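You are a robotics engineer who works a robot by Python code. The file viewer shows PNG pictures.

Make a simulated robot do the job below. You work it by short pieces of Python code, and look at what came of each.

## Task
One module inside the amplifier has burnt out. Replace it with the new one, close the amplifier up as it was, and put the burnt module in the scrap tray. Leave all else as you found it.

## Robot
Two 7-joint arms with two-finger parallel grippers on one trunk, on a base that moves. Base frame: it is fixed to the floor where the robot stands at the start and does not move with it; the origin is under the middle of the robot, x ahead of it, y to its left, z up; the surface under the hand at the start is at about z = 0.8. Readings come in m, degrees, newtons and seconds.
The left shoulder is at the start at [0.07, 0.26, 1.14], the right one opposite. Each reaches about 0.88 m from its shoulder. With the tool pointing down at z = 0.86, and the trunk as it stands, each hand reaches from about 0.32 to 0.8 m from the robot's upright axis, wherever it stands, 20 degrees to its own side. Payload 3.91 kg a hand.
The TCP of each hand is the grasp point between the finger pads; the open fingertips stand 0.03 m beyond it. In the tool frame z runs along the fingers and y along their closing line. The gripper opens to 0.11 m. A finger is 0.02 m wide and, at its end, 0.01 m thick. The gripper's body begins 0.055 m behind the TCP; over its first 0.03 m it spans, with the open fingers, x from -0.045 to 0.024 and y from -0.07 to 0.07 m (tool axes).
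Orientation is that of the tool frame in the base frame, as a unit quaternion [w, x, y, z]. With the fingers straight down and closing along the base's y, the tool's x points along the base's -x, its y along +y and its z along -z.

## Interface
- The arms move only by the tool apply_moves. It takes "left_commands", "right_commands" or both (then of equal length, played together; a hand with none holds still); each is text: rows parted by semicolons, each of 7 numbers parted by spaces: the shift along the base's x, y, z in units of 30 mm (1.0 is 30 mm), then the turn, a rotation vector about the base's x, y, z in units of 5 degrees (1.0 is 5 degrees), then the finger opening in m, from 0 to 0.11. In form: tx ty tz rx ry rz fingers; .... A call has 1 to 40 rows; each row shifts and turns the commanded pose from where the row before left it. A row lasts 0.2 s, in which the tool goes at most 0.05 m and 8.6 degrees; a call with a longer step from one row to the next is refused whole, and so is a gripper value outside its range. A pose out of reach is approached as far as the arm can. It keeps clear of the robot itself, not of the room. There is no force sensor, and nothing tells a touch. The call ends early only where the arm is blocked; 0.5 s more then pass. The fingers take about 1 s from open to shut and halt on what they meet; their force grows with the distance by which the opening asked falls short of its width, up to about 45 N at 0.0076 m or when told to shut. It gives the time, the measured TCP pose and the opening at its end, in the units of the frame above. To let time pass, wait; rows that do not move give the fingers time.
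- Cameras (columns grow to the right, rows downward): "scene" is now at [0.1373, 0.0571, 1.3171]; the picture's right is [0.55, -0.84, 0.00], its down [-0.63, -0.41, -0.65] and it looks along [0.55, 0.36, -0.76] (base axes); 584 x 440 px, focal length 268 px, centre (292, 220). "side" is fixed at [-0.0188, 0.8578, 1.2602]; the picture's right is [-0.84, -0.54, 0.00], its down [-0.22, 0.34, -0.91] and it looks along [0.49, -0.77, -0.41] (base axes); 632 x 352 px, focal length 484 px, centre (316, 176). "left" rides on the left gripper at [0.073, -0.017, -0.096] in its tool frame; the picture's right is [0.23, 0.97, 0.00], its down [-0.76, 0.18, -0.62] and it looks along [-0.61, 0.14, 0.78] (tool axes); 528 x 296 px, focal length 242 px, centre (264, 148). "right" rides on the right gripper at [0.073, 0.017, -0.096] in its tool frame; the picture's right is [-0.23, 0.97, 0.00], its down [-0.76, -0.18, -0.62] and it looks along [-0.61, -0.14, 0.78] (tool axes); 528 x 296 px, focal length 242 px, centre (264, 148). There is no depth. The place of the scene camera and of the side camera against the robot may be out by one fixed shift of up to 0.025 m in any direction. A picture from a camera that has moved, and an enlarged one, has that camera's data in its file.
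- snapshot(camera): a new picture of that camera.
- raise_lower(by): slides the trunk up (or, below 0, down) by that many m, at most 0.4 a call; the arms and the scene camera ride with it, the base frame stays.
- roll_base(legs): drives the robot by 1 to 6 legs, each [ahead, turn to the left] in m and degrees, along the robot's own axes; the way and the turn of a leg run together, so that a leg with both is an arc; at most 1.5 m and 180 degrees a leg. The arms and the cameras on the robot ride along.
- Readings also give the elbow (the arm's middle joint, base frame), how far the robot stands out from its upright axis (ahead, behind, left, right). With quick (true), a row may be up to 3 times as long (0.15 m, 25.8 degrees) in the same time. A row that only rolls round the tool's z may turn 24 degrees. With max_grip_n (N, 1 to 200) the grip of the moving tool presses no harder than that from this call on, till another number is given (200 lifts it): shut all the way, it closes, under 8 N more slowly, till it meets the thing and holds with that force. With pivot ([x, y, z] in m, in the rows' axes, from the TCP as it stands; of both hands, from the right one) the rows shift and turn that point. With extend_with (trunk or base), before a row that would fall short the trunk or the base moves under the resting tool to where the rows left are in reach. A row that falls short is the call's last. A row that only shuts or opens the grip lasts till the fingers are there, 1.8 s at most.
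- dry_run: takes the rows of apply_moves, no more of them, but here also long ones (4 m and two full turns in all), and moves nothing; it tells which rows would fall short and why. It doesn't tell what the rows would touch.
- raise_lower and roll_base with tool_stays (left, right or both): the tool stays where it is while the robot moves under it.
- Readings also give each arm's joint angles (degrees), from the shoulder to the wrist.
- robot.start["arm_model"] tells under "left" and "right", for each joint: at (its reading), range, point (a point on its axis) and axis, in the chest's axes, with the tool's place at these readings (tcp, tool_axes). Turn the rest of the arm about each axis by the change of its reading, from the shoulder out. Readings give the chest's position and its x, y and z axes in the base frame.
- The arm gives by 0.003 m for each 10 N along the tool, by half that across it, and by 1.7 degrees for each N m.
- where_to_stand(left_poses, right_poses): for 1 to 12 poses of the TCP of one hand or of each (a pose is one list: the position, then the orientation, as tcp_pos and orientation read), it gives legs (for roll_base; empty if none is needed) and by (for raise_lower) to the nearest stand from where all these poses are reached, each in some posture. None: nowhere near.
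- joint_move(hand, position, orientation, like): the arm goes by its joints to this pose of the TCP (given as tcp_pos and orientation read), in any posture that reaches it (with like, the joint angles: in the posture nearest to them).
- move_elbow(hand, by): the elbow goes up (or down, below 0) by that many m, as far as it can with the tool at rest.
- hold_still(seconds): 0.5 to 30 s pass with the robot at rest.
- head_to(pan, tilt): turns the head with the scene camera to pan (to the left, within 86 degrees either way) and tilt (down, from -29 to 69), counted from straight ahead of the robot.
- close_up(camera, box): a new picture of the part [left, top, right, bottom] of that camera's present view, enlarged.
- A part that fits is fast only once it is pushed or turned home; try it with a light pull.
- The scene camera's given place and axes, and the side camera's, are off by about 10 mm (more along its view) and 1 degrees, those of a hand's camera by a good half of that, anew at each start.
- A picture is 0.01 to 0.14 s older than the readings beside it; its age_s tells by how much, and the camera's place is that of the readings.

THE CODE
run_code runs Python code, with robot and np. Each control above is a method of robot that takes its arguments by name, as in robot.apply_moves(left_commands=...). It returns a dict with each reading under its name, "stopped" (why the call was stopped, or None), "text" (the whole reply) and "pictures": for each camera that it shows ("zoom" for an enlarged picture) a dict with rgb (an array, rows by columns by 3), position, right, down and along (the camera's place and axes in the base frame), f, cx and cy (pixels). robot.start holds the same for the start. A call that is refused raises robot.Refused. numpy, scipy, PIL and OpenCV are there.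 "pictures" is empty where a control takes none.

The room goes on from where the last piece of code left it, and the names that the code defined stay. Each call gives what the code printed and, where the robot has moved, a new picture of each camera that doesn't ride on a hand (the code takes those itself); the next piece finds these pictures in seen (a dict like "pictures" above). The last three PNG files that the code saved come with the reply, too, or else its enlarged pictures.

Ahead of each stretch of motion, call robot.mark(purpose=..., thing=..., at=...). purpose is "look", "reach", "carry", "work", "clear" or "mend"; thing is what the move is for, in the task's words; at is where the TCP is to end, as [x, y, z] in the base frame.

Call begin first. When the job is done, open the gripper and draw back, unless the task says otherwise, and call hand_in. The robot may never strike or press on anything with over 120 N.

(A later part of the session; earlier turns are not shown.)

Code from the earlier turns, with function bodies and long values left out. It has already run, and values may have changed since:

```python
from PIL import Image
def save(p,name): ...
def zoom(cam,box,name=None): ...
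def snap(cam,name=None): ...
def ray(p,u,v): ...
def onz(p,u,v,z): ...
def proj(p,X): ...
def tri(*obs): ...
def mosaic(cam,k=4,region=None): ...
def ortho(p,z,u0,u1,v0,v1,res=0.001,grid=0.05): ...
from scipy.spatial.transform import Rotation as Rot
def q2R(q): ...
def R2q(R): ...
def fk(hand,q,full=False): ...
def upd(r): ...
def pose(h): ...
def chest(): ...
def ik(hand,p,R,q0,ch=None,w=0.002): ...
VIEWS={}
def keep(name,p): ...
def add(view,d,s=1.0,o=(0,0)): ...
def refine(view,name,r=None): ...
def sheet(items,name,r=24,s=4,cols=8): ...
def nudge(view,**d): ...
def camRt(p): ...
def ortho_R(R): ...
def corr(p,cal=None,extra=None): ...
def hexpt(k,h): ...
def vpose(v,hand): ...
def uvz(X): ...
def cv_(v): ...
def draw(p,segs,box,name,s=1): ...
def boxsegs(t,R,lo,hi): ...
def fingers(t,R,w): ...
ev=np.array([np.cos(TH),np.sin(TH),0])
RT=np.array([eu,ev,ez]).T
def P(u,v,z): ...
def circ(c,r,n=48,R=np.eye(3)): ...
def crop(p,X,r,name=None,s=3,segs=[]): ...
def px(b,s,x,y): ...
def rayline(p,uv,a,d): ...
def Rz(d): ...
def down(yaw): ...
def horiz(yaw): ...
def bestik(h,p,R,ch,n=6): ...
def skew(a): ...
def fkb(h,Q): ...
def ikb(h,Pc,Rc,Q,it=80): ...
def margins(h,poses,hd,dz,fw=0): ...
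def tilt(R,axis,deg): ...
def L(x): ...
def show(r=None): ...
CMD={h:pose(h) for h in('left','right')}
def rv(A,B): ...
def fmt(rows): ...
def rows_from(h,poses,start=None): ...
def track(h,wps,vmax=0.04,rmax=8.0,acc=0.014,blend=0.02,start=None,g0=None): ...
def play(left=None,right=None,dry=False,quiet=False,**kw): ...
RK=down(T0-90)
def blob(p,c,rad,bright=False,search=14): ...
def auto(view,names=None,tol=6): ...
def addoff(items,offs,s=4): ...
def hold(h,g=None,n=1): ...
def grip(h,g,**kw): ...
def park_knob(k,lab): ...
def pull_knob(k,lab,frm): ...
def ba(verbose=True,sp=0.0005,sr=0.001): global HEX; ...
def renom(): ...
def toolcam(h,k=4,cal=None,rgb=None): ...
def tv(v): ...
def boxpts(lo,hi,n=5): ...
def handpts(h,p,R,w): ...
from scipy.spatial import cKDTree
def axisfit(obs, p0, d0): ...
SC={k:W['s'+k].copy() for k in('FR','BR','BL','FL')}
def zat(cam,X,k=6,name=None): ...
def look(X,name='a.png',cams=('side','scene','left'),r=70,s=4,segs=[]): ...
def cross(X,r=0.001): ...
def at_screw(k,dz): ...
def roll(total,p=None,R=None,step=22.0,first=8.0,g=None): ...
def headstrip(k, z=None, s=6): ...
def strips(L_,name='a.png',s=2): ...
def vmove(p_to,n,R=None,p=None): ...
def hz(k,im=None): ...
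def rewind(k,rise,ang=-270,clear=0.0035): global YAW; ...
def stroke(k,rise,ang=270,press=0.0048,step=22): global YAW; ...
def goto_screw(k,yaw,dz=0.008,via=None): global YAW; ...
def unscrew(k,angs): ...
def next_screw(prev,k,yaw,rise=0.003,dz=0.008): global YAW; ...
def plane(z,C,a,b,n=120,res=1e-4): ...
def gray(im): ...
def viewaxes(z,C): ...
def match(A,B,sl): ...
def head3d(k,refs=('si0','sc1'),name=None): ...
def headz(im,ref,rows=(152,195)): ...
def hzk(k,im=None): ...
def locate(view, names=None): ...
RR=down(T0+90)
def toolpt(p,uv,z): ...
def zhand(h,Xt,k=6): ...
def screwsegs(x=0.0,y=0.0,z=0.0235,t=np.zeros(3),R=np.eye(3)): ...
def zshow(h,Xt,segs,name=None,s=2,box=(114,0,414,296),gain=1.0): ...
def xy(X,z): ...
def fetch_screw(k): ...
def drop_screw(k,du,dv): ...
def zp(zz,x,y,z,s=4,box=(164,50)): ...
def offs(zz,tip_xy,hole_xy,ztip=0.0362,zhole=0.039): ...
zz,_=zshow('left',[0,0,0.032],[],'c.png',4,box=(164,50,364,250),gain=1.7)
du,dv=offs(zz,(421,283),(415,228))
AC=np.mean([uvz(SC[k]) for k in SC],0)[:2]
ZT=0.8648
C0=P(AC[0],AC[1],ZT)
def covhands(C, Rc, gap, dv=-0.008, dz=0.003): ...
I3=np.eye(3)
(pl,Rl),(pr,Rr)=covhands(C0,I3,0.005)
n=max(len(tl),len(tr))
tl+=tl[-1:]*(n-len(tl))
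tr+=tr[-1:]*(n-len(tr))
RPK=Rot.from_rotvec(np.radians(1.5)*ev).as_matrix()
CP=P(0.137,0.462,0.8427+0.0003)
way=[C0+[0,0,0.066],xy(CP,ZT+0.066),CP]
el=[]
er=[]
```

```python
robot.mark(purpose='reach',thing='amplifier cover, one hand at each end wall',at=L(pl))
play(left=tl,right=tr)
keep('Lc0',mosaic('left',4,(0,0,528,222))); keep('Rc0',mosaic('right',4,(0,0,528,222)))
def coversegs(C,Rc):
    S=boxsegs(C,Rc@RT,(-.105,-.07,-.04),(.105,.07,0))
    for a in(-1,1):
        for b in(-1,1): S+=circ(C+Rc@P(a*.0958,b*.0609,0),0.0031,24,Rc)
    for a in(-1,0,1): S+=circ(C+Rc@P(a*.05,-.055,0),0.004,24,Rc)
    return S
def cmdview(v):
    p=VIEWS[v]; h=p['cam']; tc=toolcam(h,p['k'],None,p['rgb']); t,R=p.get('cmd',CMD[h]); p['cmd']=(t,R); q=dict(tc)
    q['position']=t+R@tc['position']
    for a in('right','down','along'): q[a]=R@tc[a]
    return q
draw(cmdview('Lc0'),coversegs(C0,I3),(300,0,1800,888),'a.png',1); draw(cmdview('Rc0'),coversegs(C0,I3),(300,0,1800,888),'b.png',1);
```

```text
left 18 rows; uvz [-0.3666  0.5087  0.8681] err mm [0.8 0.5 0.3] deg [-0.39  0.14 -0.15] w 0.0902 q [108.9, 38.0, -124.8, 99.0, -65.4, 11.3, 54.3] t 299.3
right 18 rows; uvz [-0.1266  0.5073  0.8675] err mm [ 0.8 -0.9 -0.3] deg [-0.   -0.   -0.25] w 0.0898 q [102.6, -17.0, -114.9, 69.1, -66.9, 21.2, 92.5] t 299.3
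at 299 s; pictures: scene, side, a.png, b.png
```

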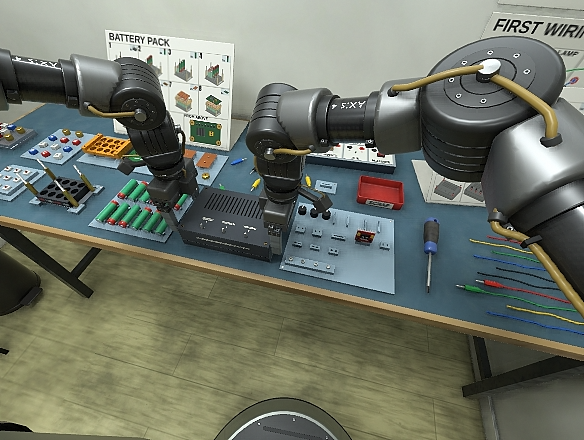

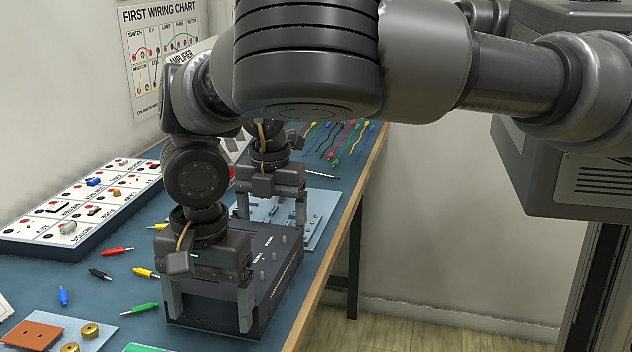

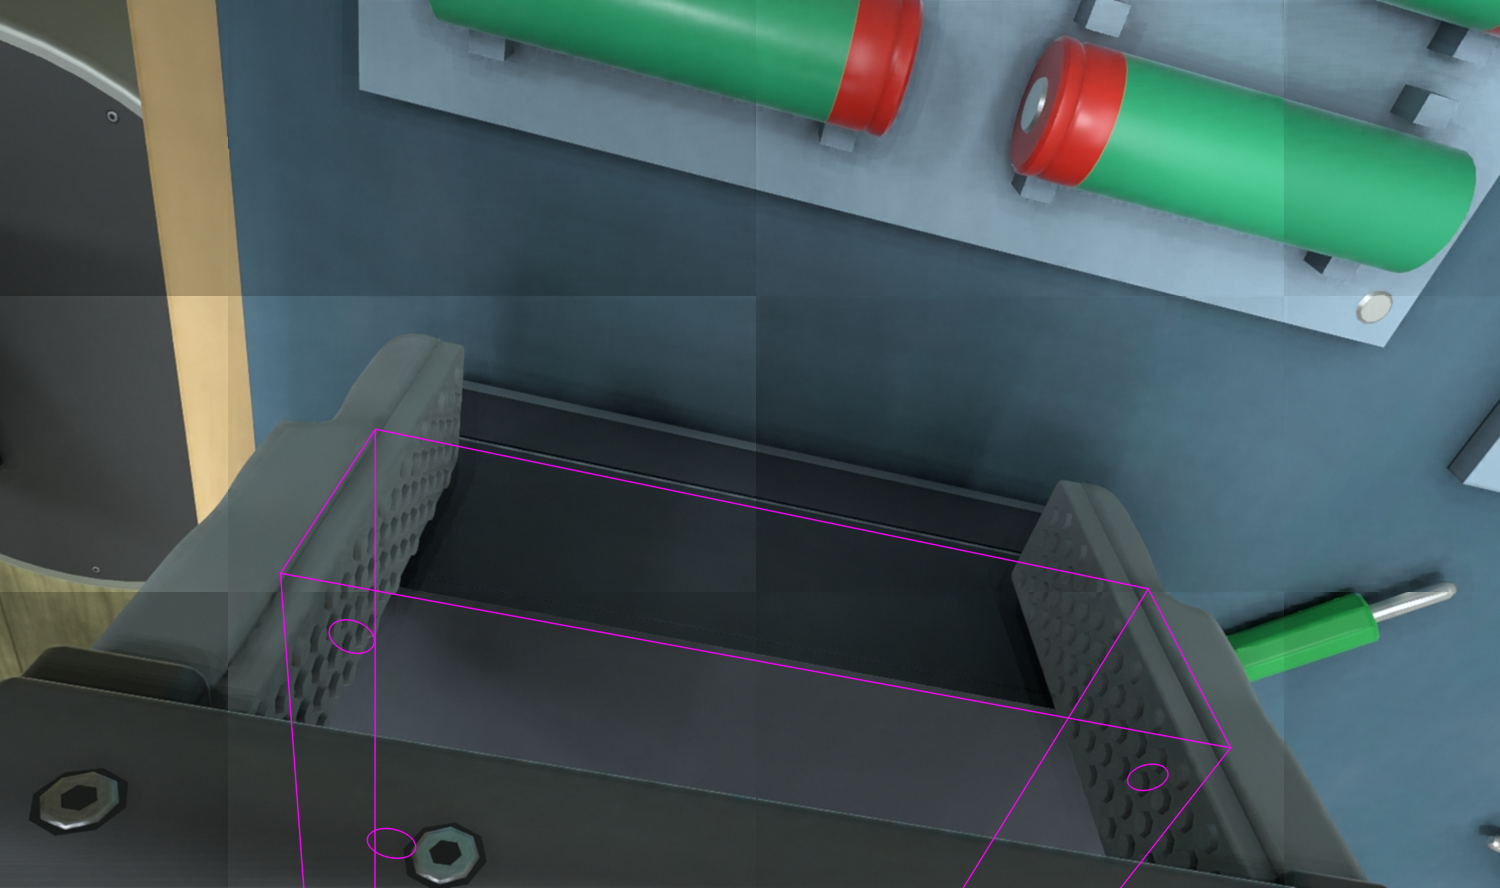

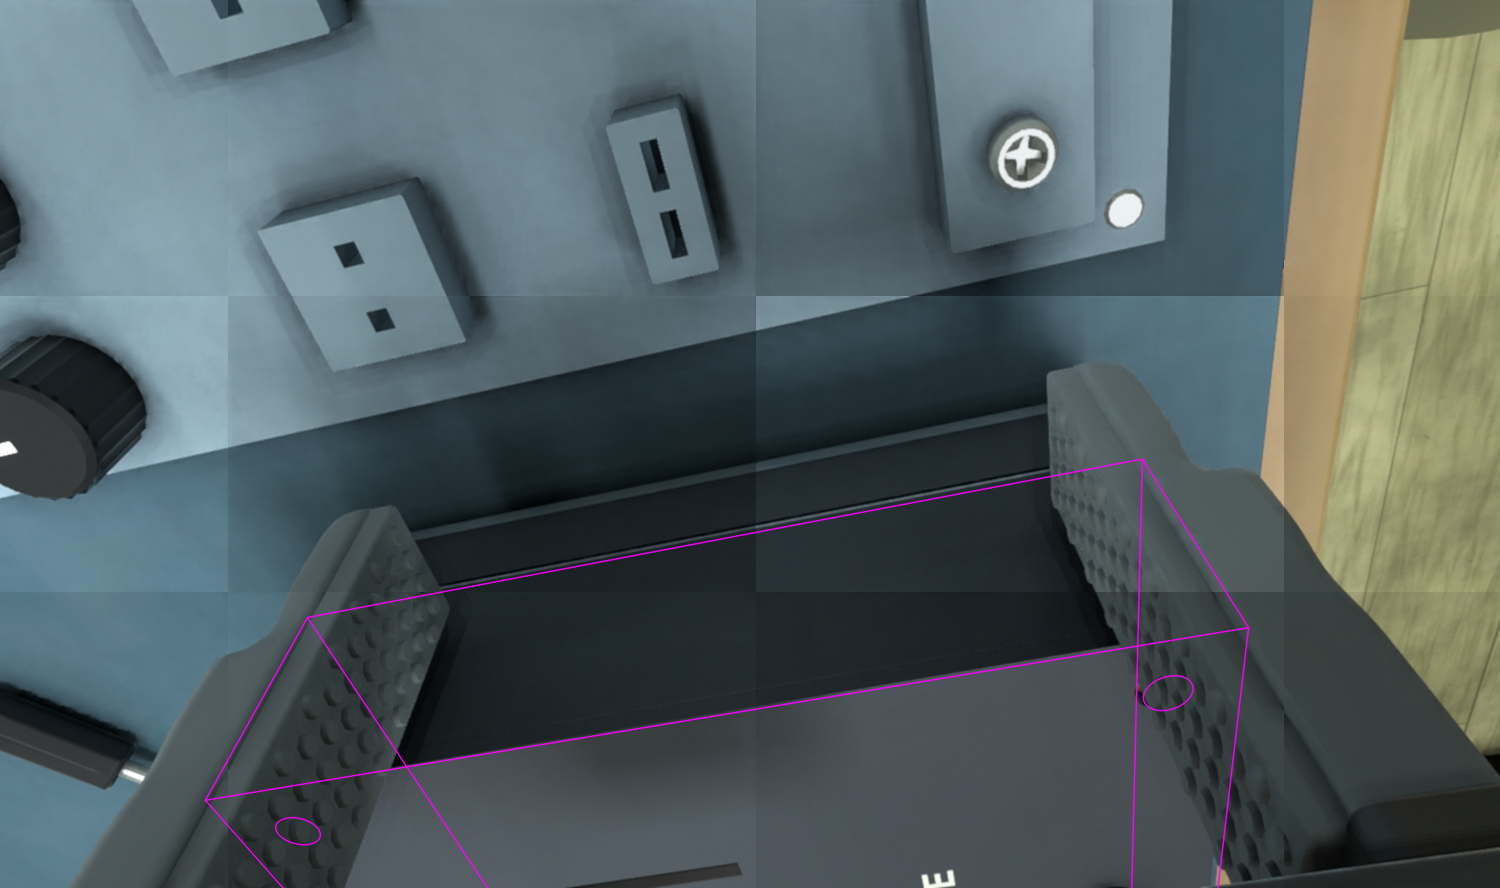

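```python
def covtrack(wps,start,gap,**kw):
    # wps for the cover's top centre; both hands ride rigidly with it
    t=track('left',wps,start=start,g0=0.09,**kw); TL_=[];TR_=[]
    for C,Rc,g in t:
        a,_=covhands(C,Rc,gap+BIAS[0]); _,b=covhands(C,Rc,gap+BIAS[1]); TL_.append(a+(0.09,)); TR_.append(b+(0.09,))
    return TL_,TR_
def covgap(C,Rc,gaps):
    TL_=[];TR_=[]
    for g in gaps:
        a,_=covhands(C,Rc,g+BIAS[0]); _,b=covhands(C,Rc,g+BIAS[1]); TL_.append(a+(0.09,)); TR_.append(b+(0.09,))
    return TL_,TR_
BIAS=[0.0006,0.0001]
robot.mark(purpose='carry',thing='amplifier cover: lift it off and set it on the bench',at=L(covhands(CP,RPK,-0.003)[0][0]))
a,b=covgap(C0,I3,[0.002,0.0,-0.0015,-0.003,-0.003]); play(left=a,right=b)
a,b=covtrack([dict(p=C0+[0,0,0.010],v=0.003)],(C0,I3),-0.003); play(left=a,right=b)
CC=C0+[0,0,0.010]
def covlook(C,Rc,name='a.png'):
    z=zat('side',C-[0,0,0.02],3); i1=draw(z,coversegs(C,Rc),(0,0,632,352),None,2); Image.fromarray(i1).save(name)
covlook(CC,I3)
z=zat('scene',CC-[0,0,0.02],4); draw(z,coversegs(CC,I3),(0,0,584,440),'b.png',2);
```

```text
left 5 rows; uvz [-0.3642  0.509   0.8681] err mm [-4.1  0.8  0.3] deg [-0.14  0.18  0.26] w 0.0902 q [108.7, 37.7, -124.3, 99.3, -65.6, 11.0, 55.2] t 300.7
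right 5 rows; uvz [-0.1337  0.5083  0.8674] err mm [ 1.6  0.1 -0.4] deg [-0.02 -0.16  0.17] w 0.0905 q [102.6, -18.2, -115.4, 67.1, -67.2, 22.2, 91.4] t 300.7
left 4 rows; uvz [-0.3631  0.5096  0.877 ] err mm [-3.1  1.4 -0.8] deg [-0.14  0.18  0.17] w 0.0902 q [110.3, 37.5, -125.3, 99.7, -65.3, 12.1, 55.5] t 301.9
right 4 rows; uvz [-0.1337  0.5087  0.8765] err mm [ 1.6  0.4 -1.3] deg [-0.02 -0.16  0.01] w 0.0905 q [103.5, -18.1, -114.7, 67.4, -67.8, 22.7, 91.5] t 301.9
at 302 s; pictures: scene, side, a.png, b.png
```

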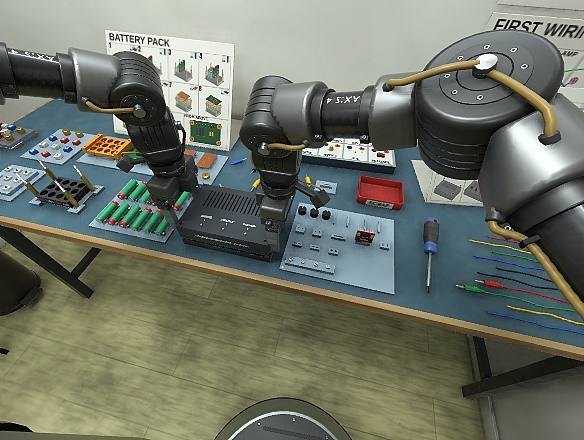

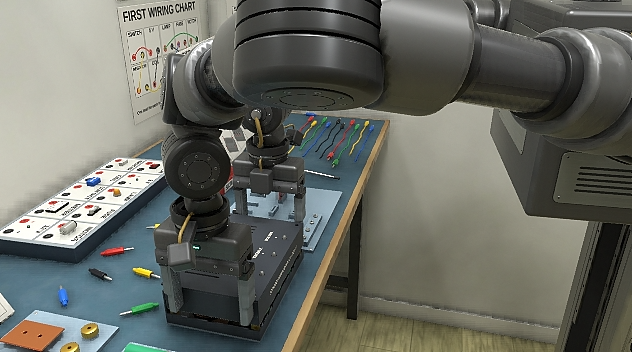

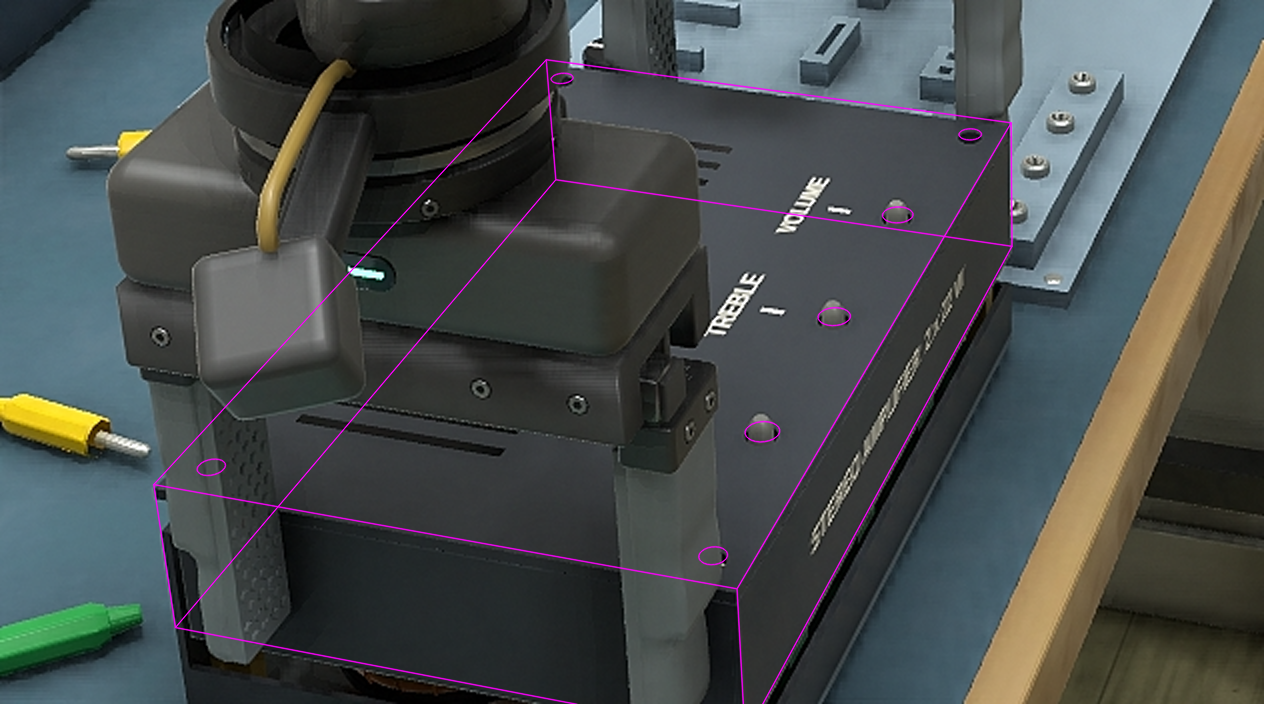

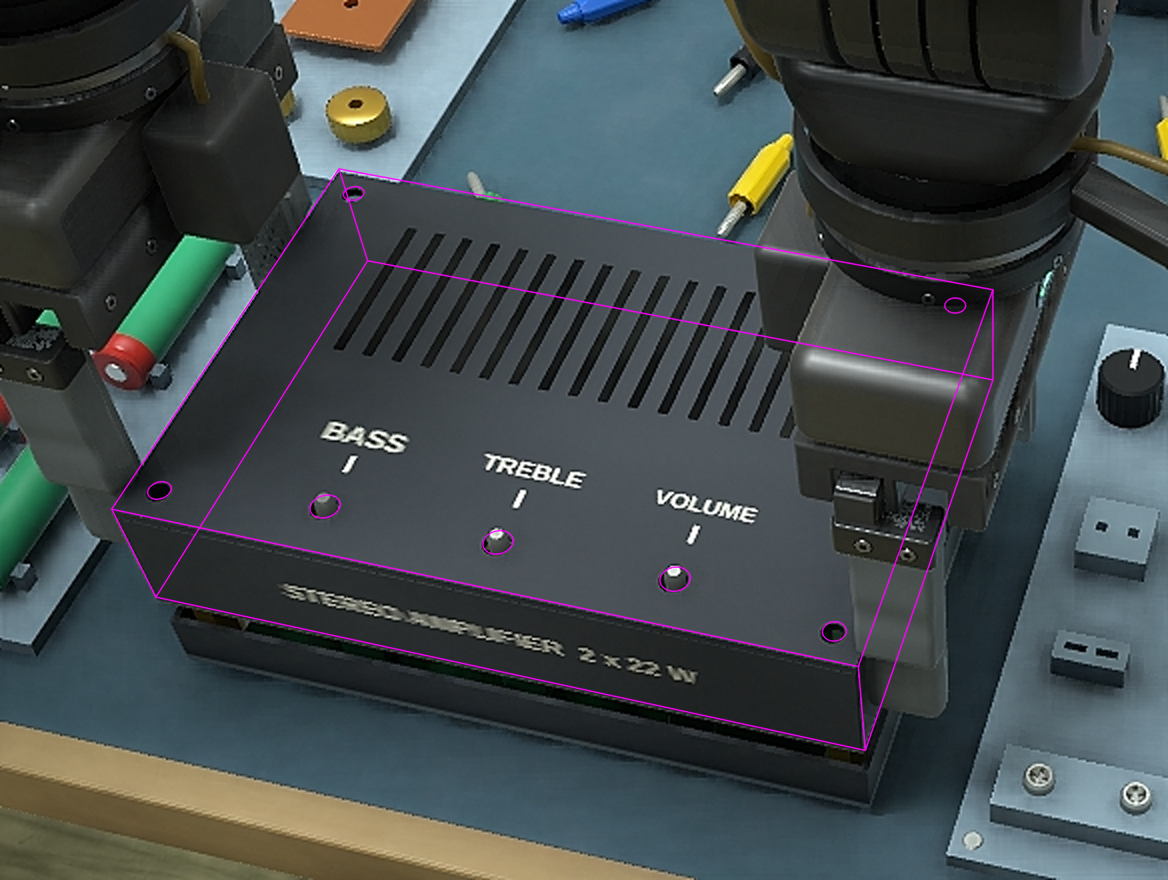

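```python
keep('Lc1',mosaic('left',4,(132,74,396,222))); keep('Rc1',mosaic('right',4,(132,74,396,222)))
a,b=covtrack([dict(p=C0+[0,0,0.066],v=0.007)],(CC,I3),-0.003,acc=0.003); play(left=a,right=b); CC=C0+[0,0,0.066]
keep('Lc2',mosaic('left',4,(132,74,396,222))); keep('Rc2',mosaic('right',4,(132,74,396,222)))
def covtool(h):
    (pl,Rl),(pr,Rr)=covhands(np.zeros(3),I3,0); p,R=(pl,Rl) if h=='left' else (pr,Rr)
    return [(R.T@(x-p),R.T@(y-p)) for x,y in coversegs(np.zeros(3),I3)]
Image.fromarray(np.vstack([np.hstack([draw(tv(h[0].upper()+'c%d'%i),covtool(h),(700,400,1400,850),None,1) for i in(1,2)]) for h in('left','right')])).save('a.png')
covlook(CC,I3,'b.png')
```

```text
left 9 rows; uvz [-0.3633  0.5089  0.9305] err mm [-3.3  0.7 -3.3] deg [-0.14  0.18  0.26] w 0.0902 q [116.2, 37.8, -123.2, 100.4, -70.4, 17.2, 55.3] t 304.2
right 9 rows; uvz [-0.133   0.5091  0.9334] err mm [ 2.4  0.8 -0.4] deg [ 0.04 -0.25  0.17] w 0.0905 q [110.0, -17.6, -112.6, 68.4, -70.0, 28.2, 91.3] t 304.2
at 304 s; pictures: scene, side, a.png, b.png
```

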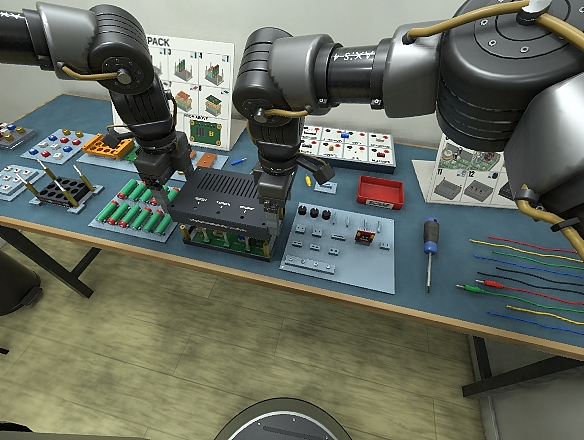

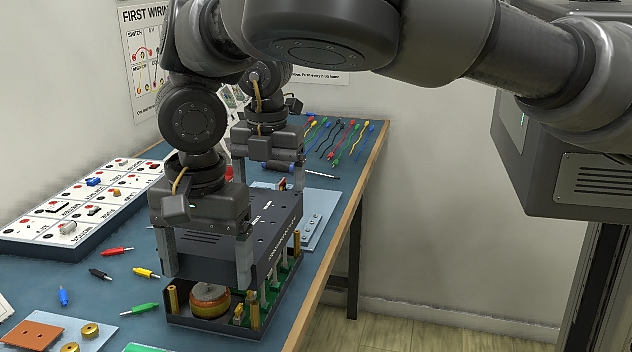

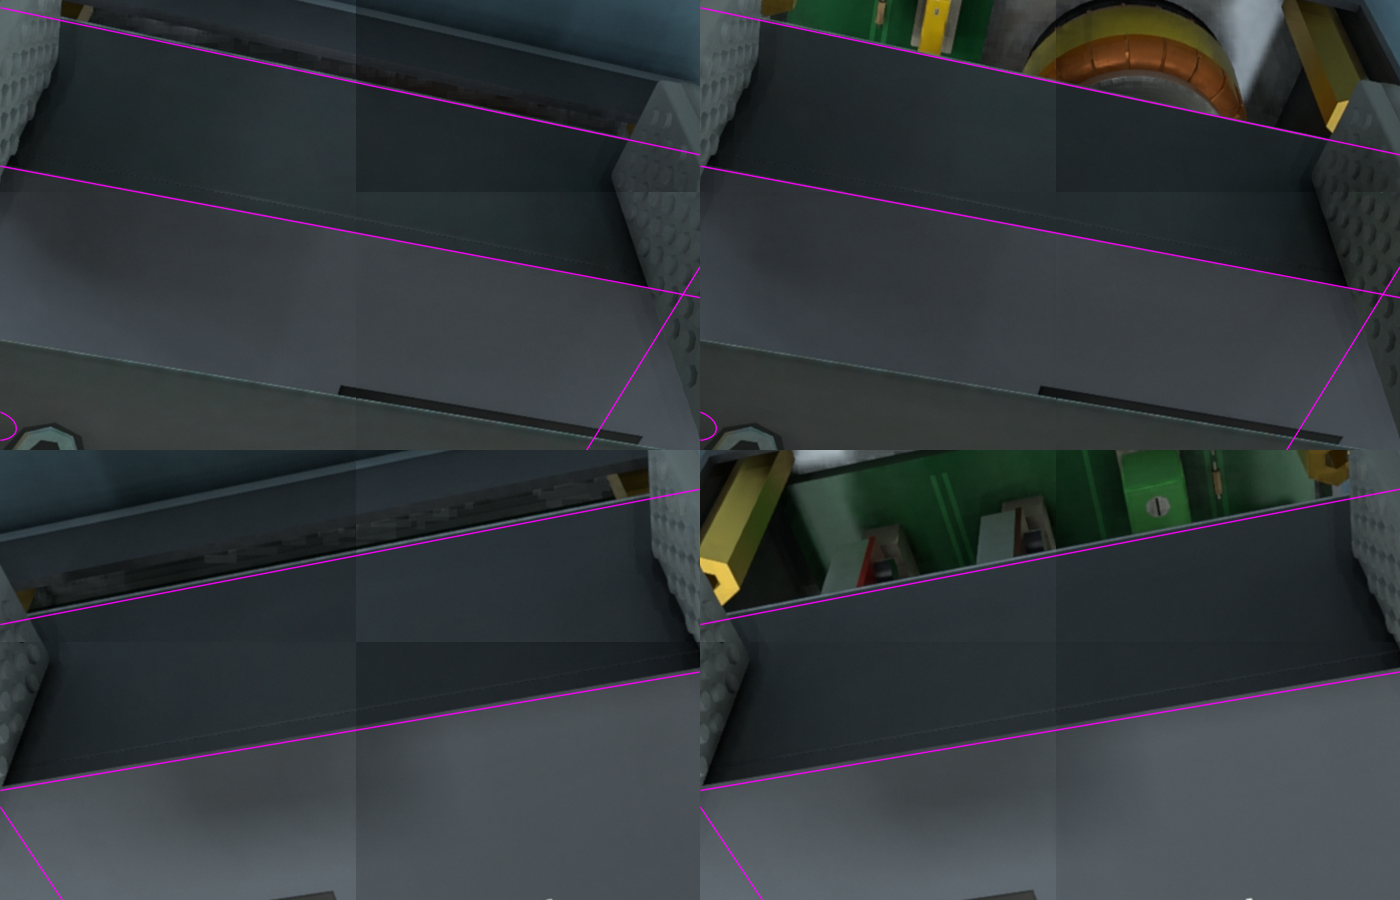

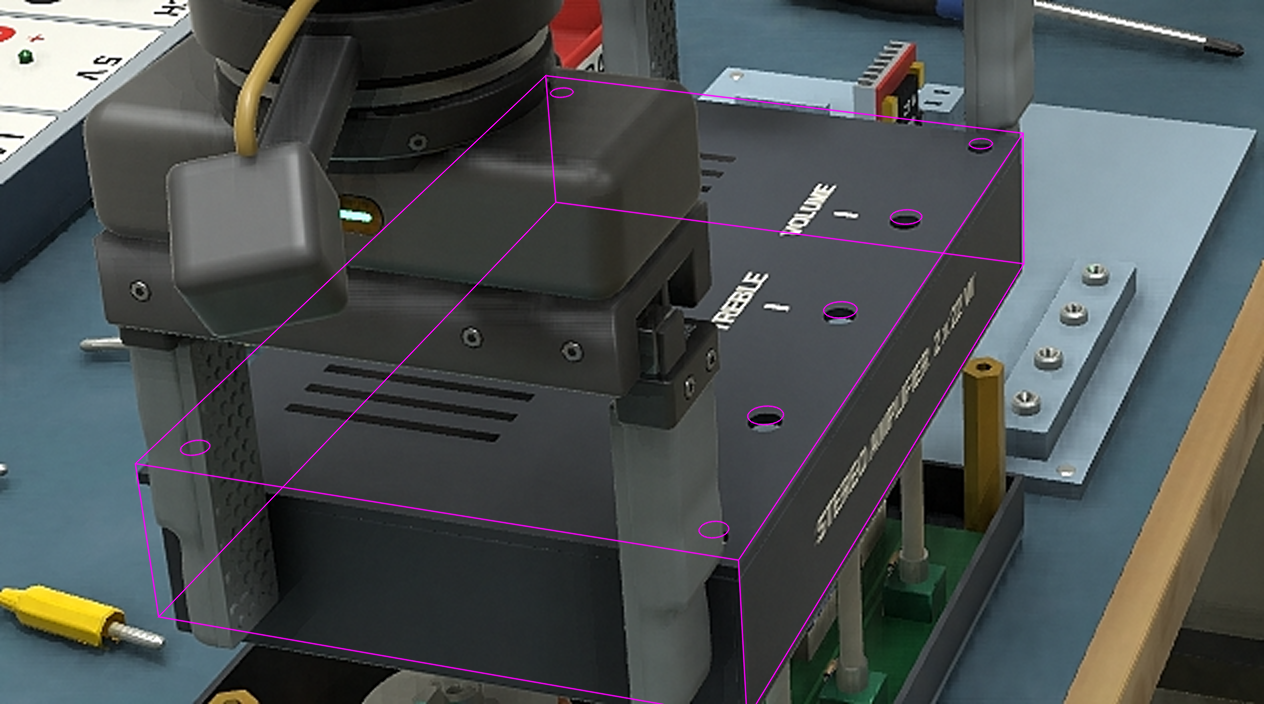

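```python
a,b=covtrack([dict(p=xy(CP,ZT+0.068),v=0.022),dict(p=CP+[0,0,0.012],R=RPK,v=0.014)],(CC,I3),-0.003,acc=0.004,blend=0.012); play(left=a,right=b); CC=CP+[0,0,0.012]
keep('Lc3',mosaic('left',4,(0,0,528,222))); keep('Rc3',mosaic('right',4,(0,0,528,222)))
Image.fromarray(np.vstack([draw(tv(h[0].upper()+'c3'),covtool(h),(400,200,1700,850),None,1) for h in('left','right')])).save('a.png')
z=zat('scene',CC-[0,0,0.02],3); draw(z,coversegs(CC,RPK),(0,0,584,440),'b.png',2);
```

```text
left 27 rows; uvz [0.0215 0.4546 0.8602] err mm [-3.   0.6 -0.7] deg [-0.18  0.5   0.26] w 0.0903 q [103.5, -11.7, -112.3, 90.3, -66.7, 13.6, 97.6] t 310.1
right 27 rows; uvz [0.2511 0.4558 0.8545] err mm [ 1.9  1.8 -0.6] deg [-0.21 -0.24  0.26] w 0.0899 q [106.5, 42.3, -120.2, 124.0, -66.5, 0.1, 82.7] t 310.1
at 310 s; pictures: scene, side, a.png, b.png
```

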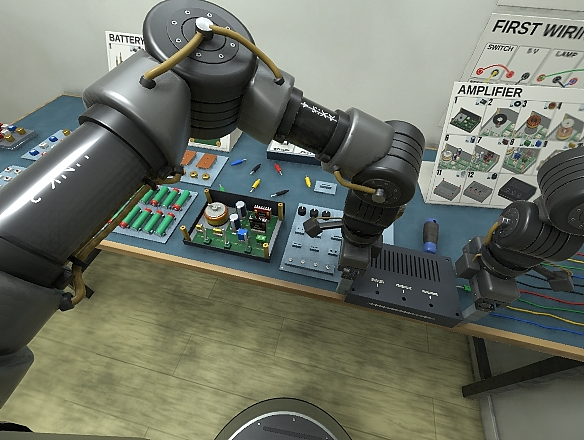

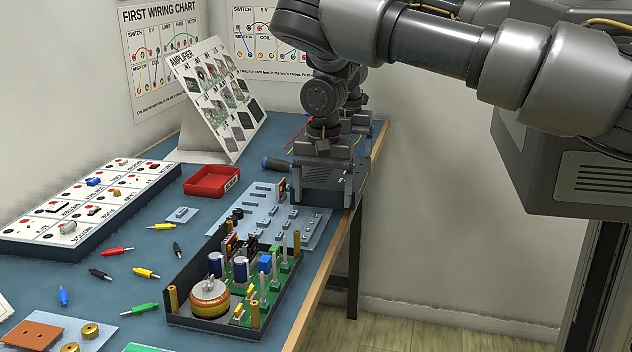

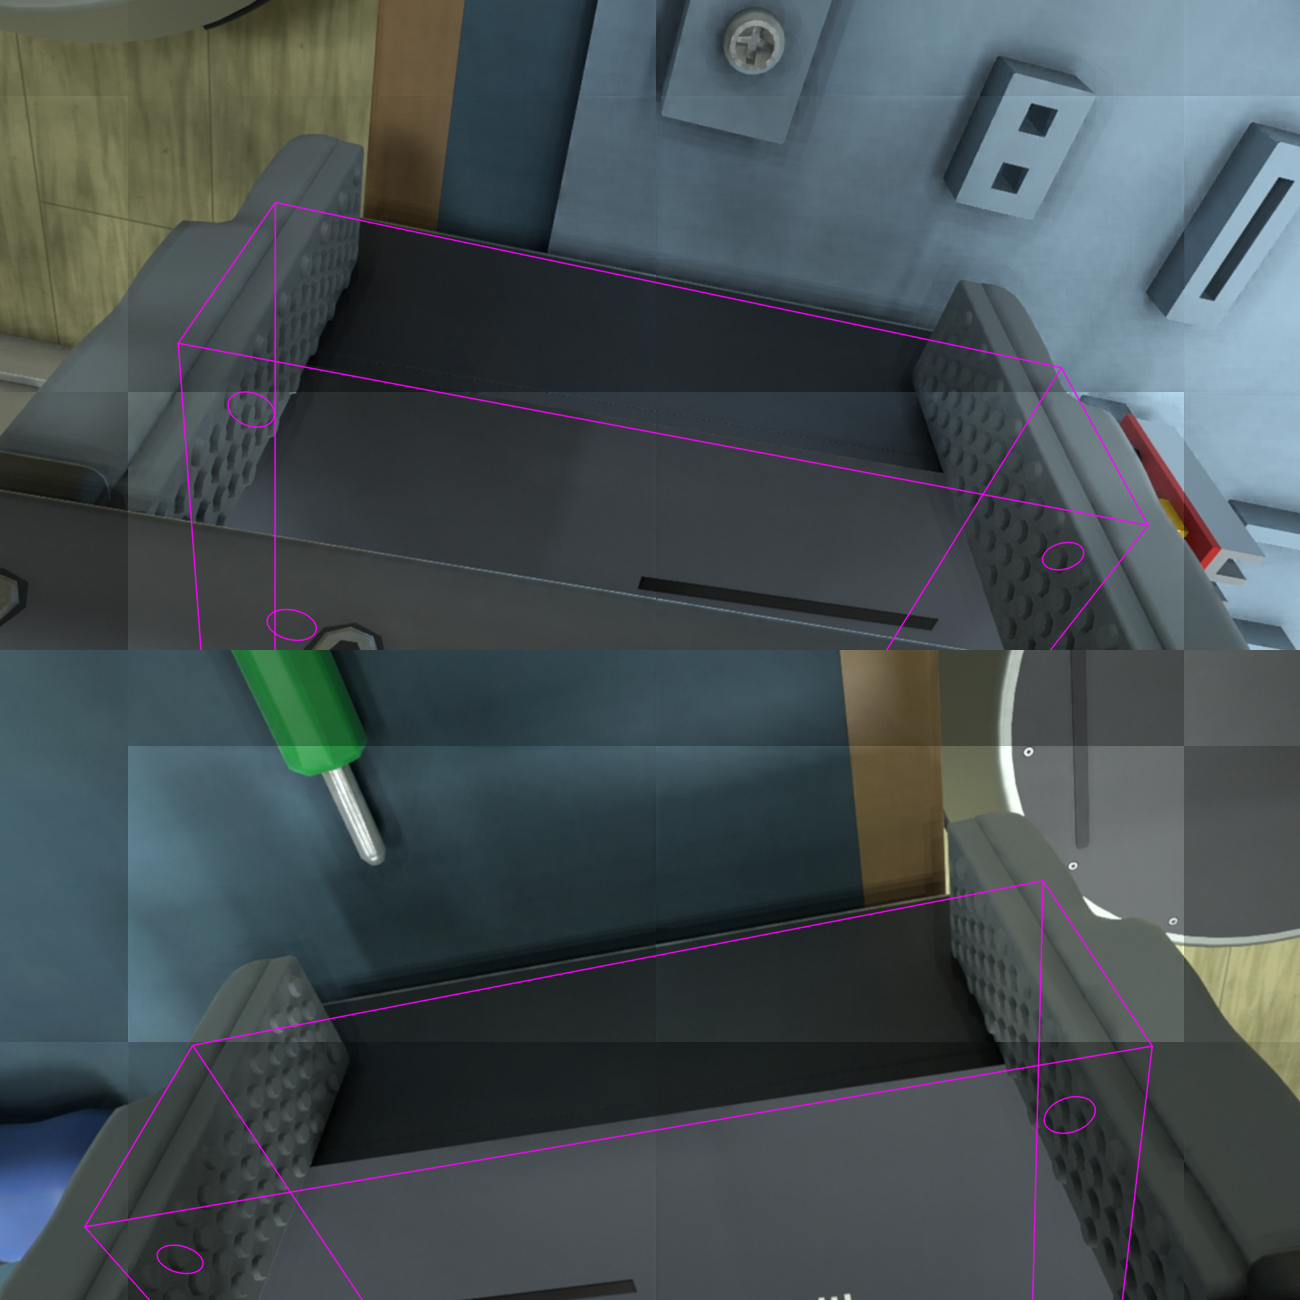

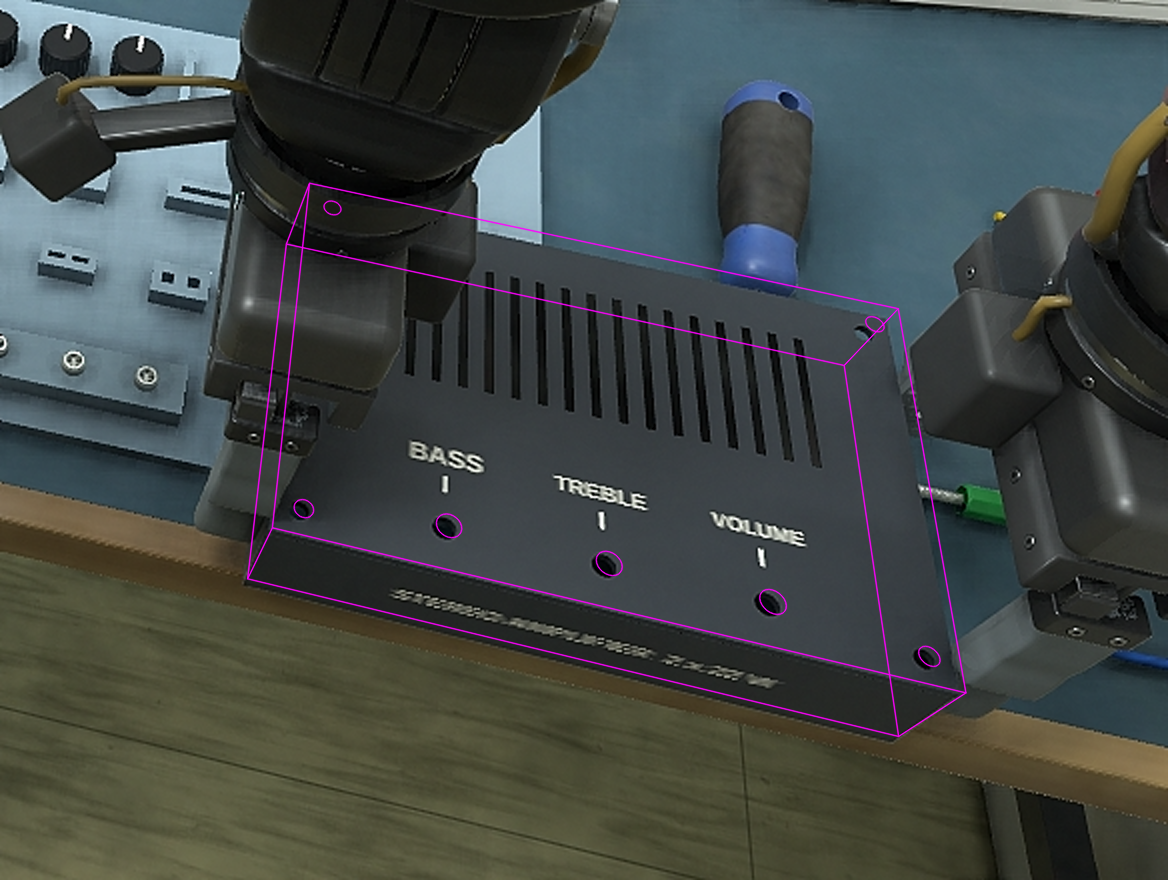

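```python
a,b=covtrack([dict(p=CP+[0,0,0.0005],v=0.003)],(CC,RPK),-0.003,acc=0.003); play(left=a,right=b); CC=CP+[0,0,0.0005]
keep('Lc4',mosaic('left',4,(0,0,528,222))); keep('Rc4',mosaic('right',4,(0,0,528,222)))
robot.mark(purpose='clear',thing='amplifier cover',at=L(covhands(CC,RPK,0.006)[0][0]))
a,b=covgap(CC,RPK,[-0.001,0.001,0.003,0.006]); play(left=a,right=b)
keep('Lc5',mosaic('left',4,(0,0,528,222))); keep('Rc5',mosaic('right',4,(0,0,528,222)))
Image.fromarray(np.vstack([draw(cmdview(h[0].upper()+'c5'),coversegs(CP,RPK),(400,200,1700,850),None,1) for h in('left','right')])).save('a.png')
z=zat('scene',CC-[0,0,0.02],3); draw(z,coversegs(CP,RPK),(0,0,584,440),'b.png',2)
z=zat('scene',P(-0.235,0.53,0.83),5); Image.fromarray(z['rgb']).resize((1168,880),Image.BICUBIC).save('c.png')
```

```text
left 4 rows; uvz [0.0207 0.4545 0.8503] err mm [-3.9  0.5  0.9] deg [-0.12  0.4   0.01] w 0.0902 q [102.4, -11.8, -113.0, 90.0, -66.2, 12.3, 97.2] t 311.2
right 4 rows; uvz [0.2505 0.4527 0.8449] err mm [ 1.4 -1.3  1.3] deg [ 0.29 -0.15  0.  ] w 0.0898 q [105.0, 42.3, -120.4, 123.7, -65.8, -1.7, 82.6] t 311.2
left 4 rows; uvz [0.015  0.4537 0.8511] err mm [-0.6 -0.3  1.4] deg [-0.26  0.02  0.01] w 0.0902 q [102.3, -10.7, -112.9, 91.0, -66.0, 12.1, 97.2] t 312.3
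right 4 rows; uvz [0.2558 0.4546 0.8434] err mm [-2.3  0.6  0.1] deg [0.09 0.13 0.1 ] w 0.0899 q [104.9, 43.4, -120.5, 123.5, -65.7, -1.6, 81.2] t 312.3
at 312 s; pictures: scene, side, a.png, b.png, c.png
```

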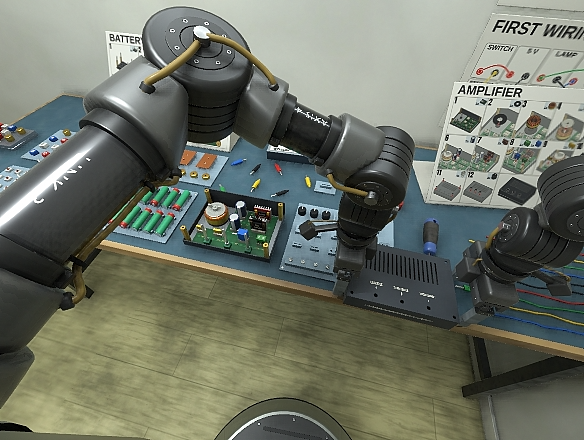

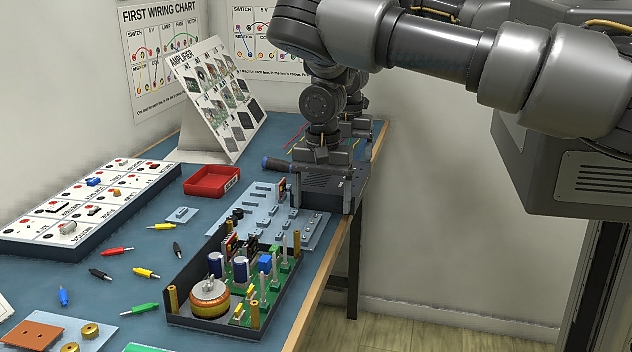

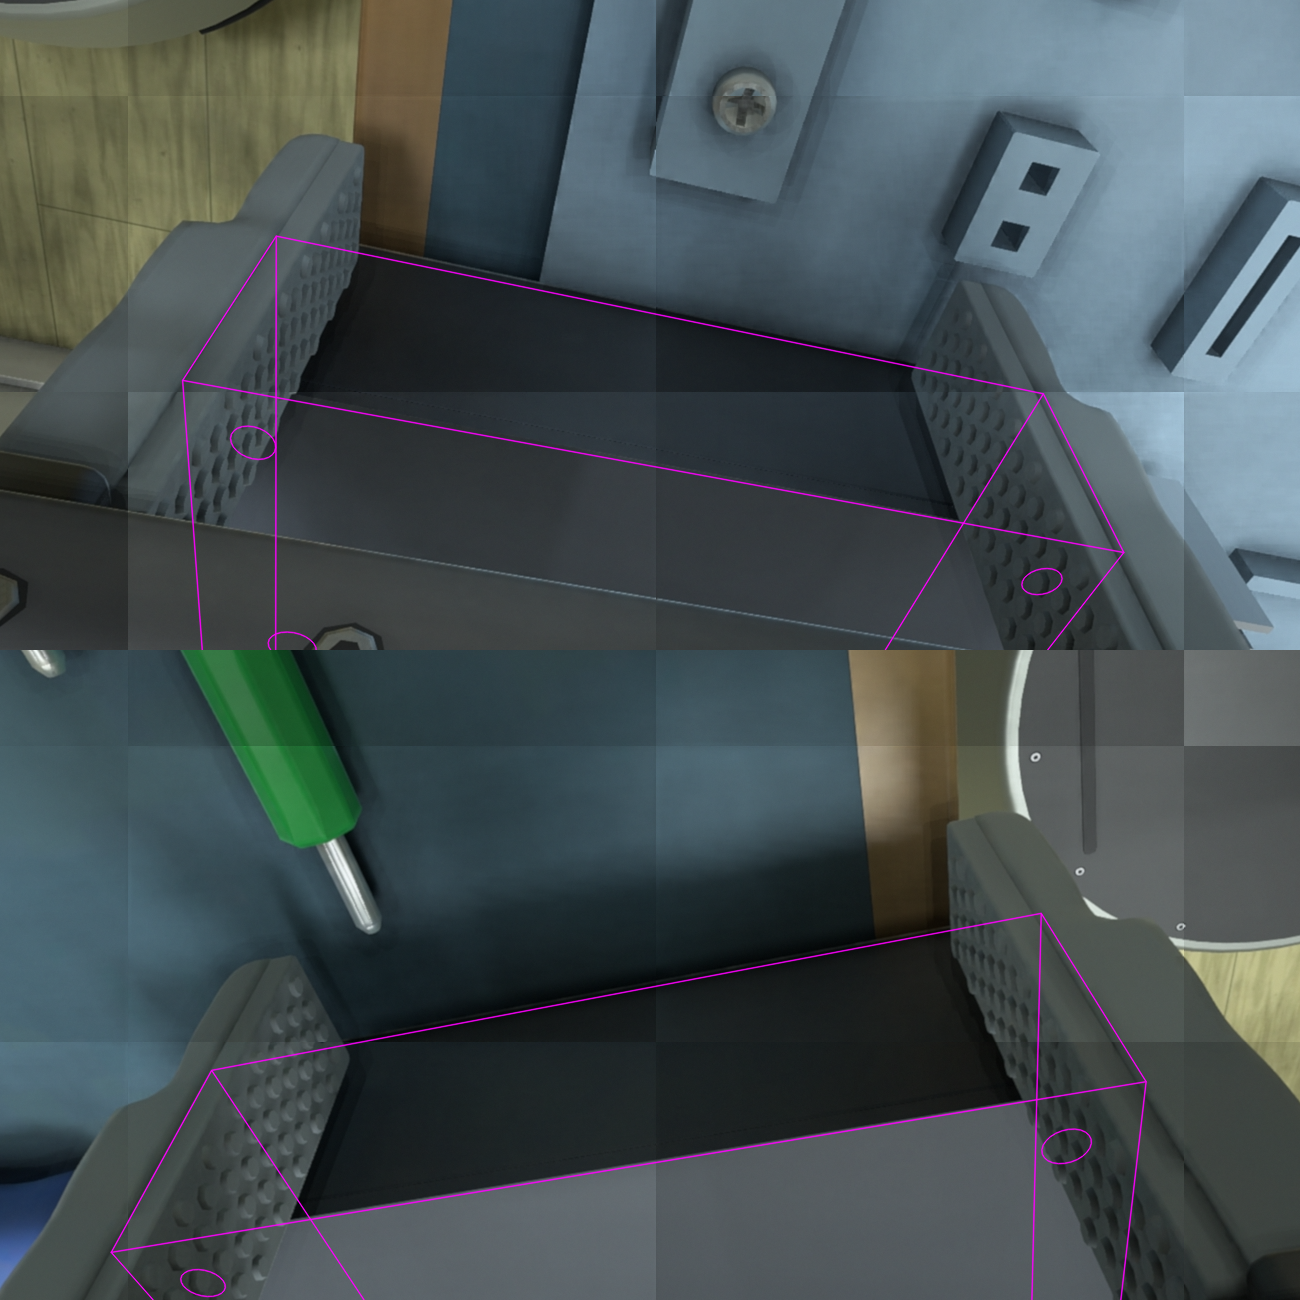

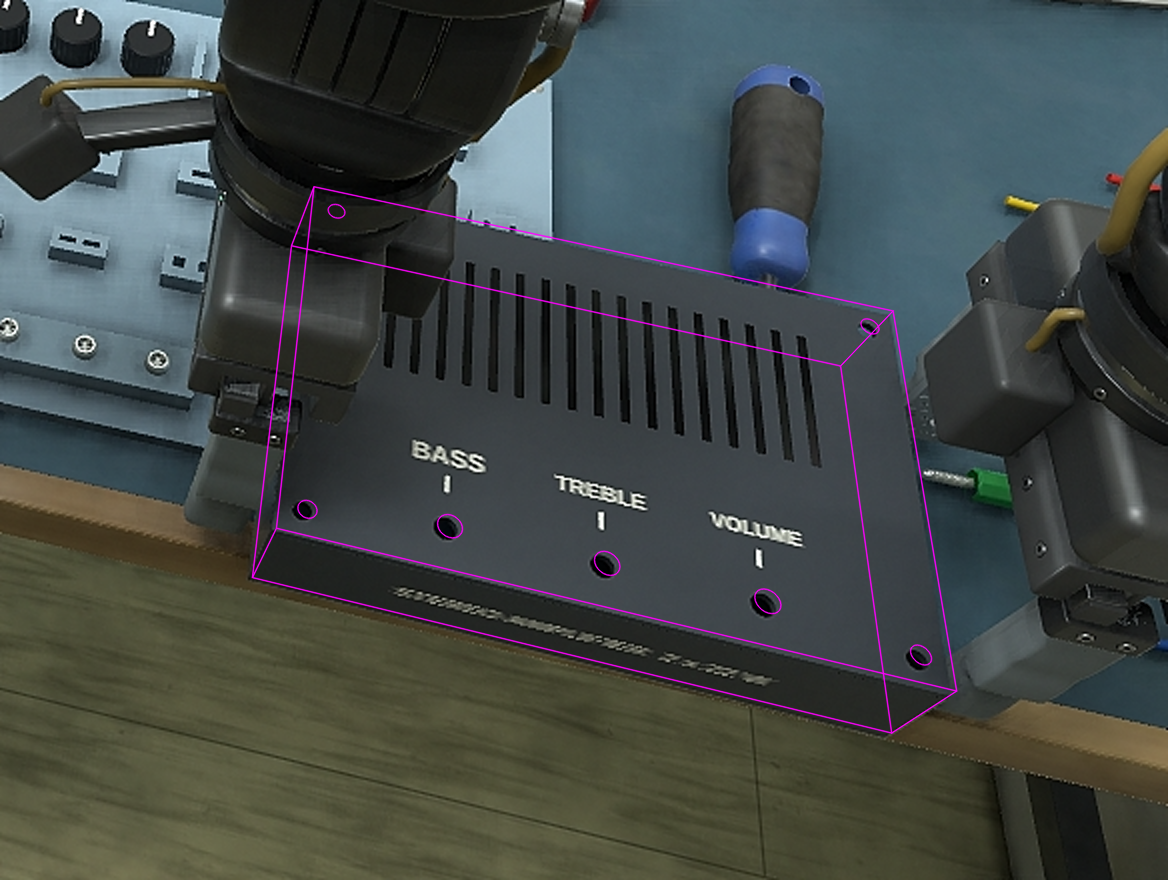

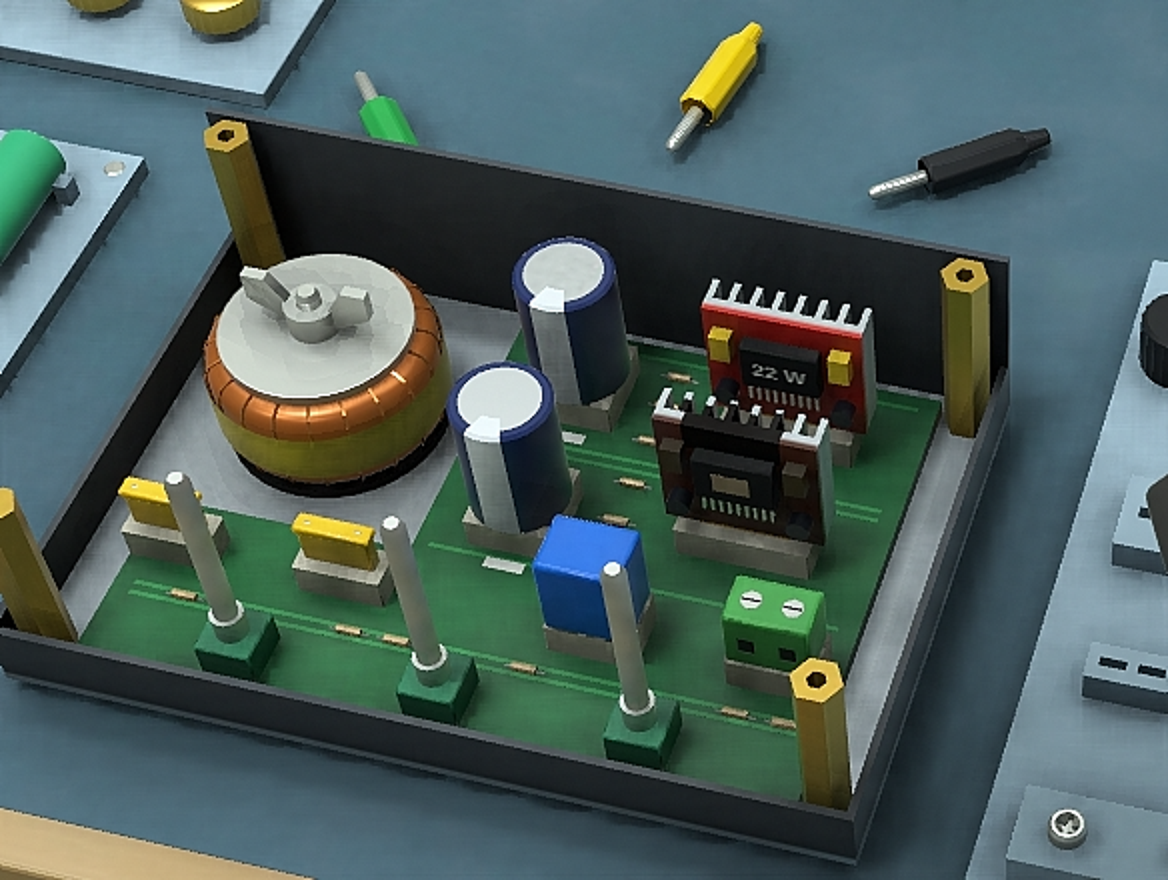

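```python
keep('si_in',mosaic('side',6,(158,205,316,322))); keep('sc_in',mosaic('scene',6,(180,170,375,290)))
auto('sc_in',['p1','p2','p3','p4','c1','c2','c3','c4','n1','n2','n3','n4','q1','q2'])
si,sc=cv_('si_in'),cv_('sc_in')
Xm=P(-0.19,0.53,0.835)
_,b1=crop(si,Xm,(160,150),'a.png',4); _,b2=crop(sc,Xm,(130,130),'b.png',4); print(b1,b2)
```

```text
sc_in median shift [ 0.1566 -0.1126] 8 of 9
[1322 1354 1642 1654] [1429 1209 1689 1469]
at 312 s; pictures: a.png, b.png
```

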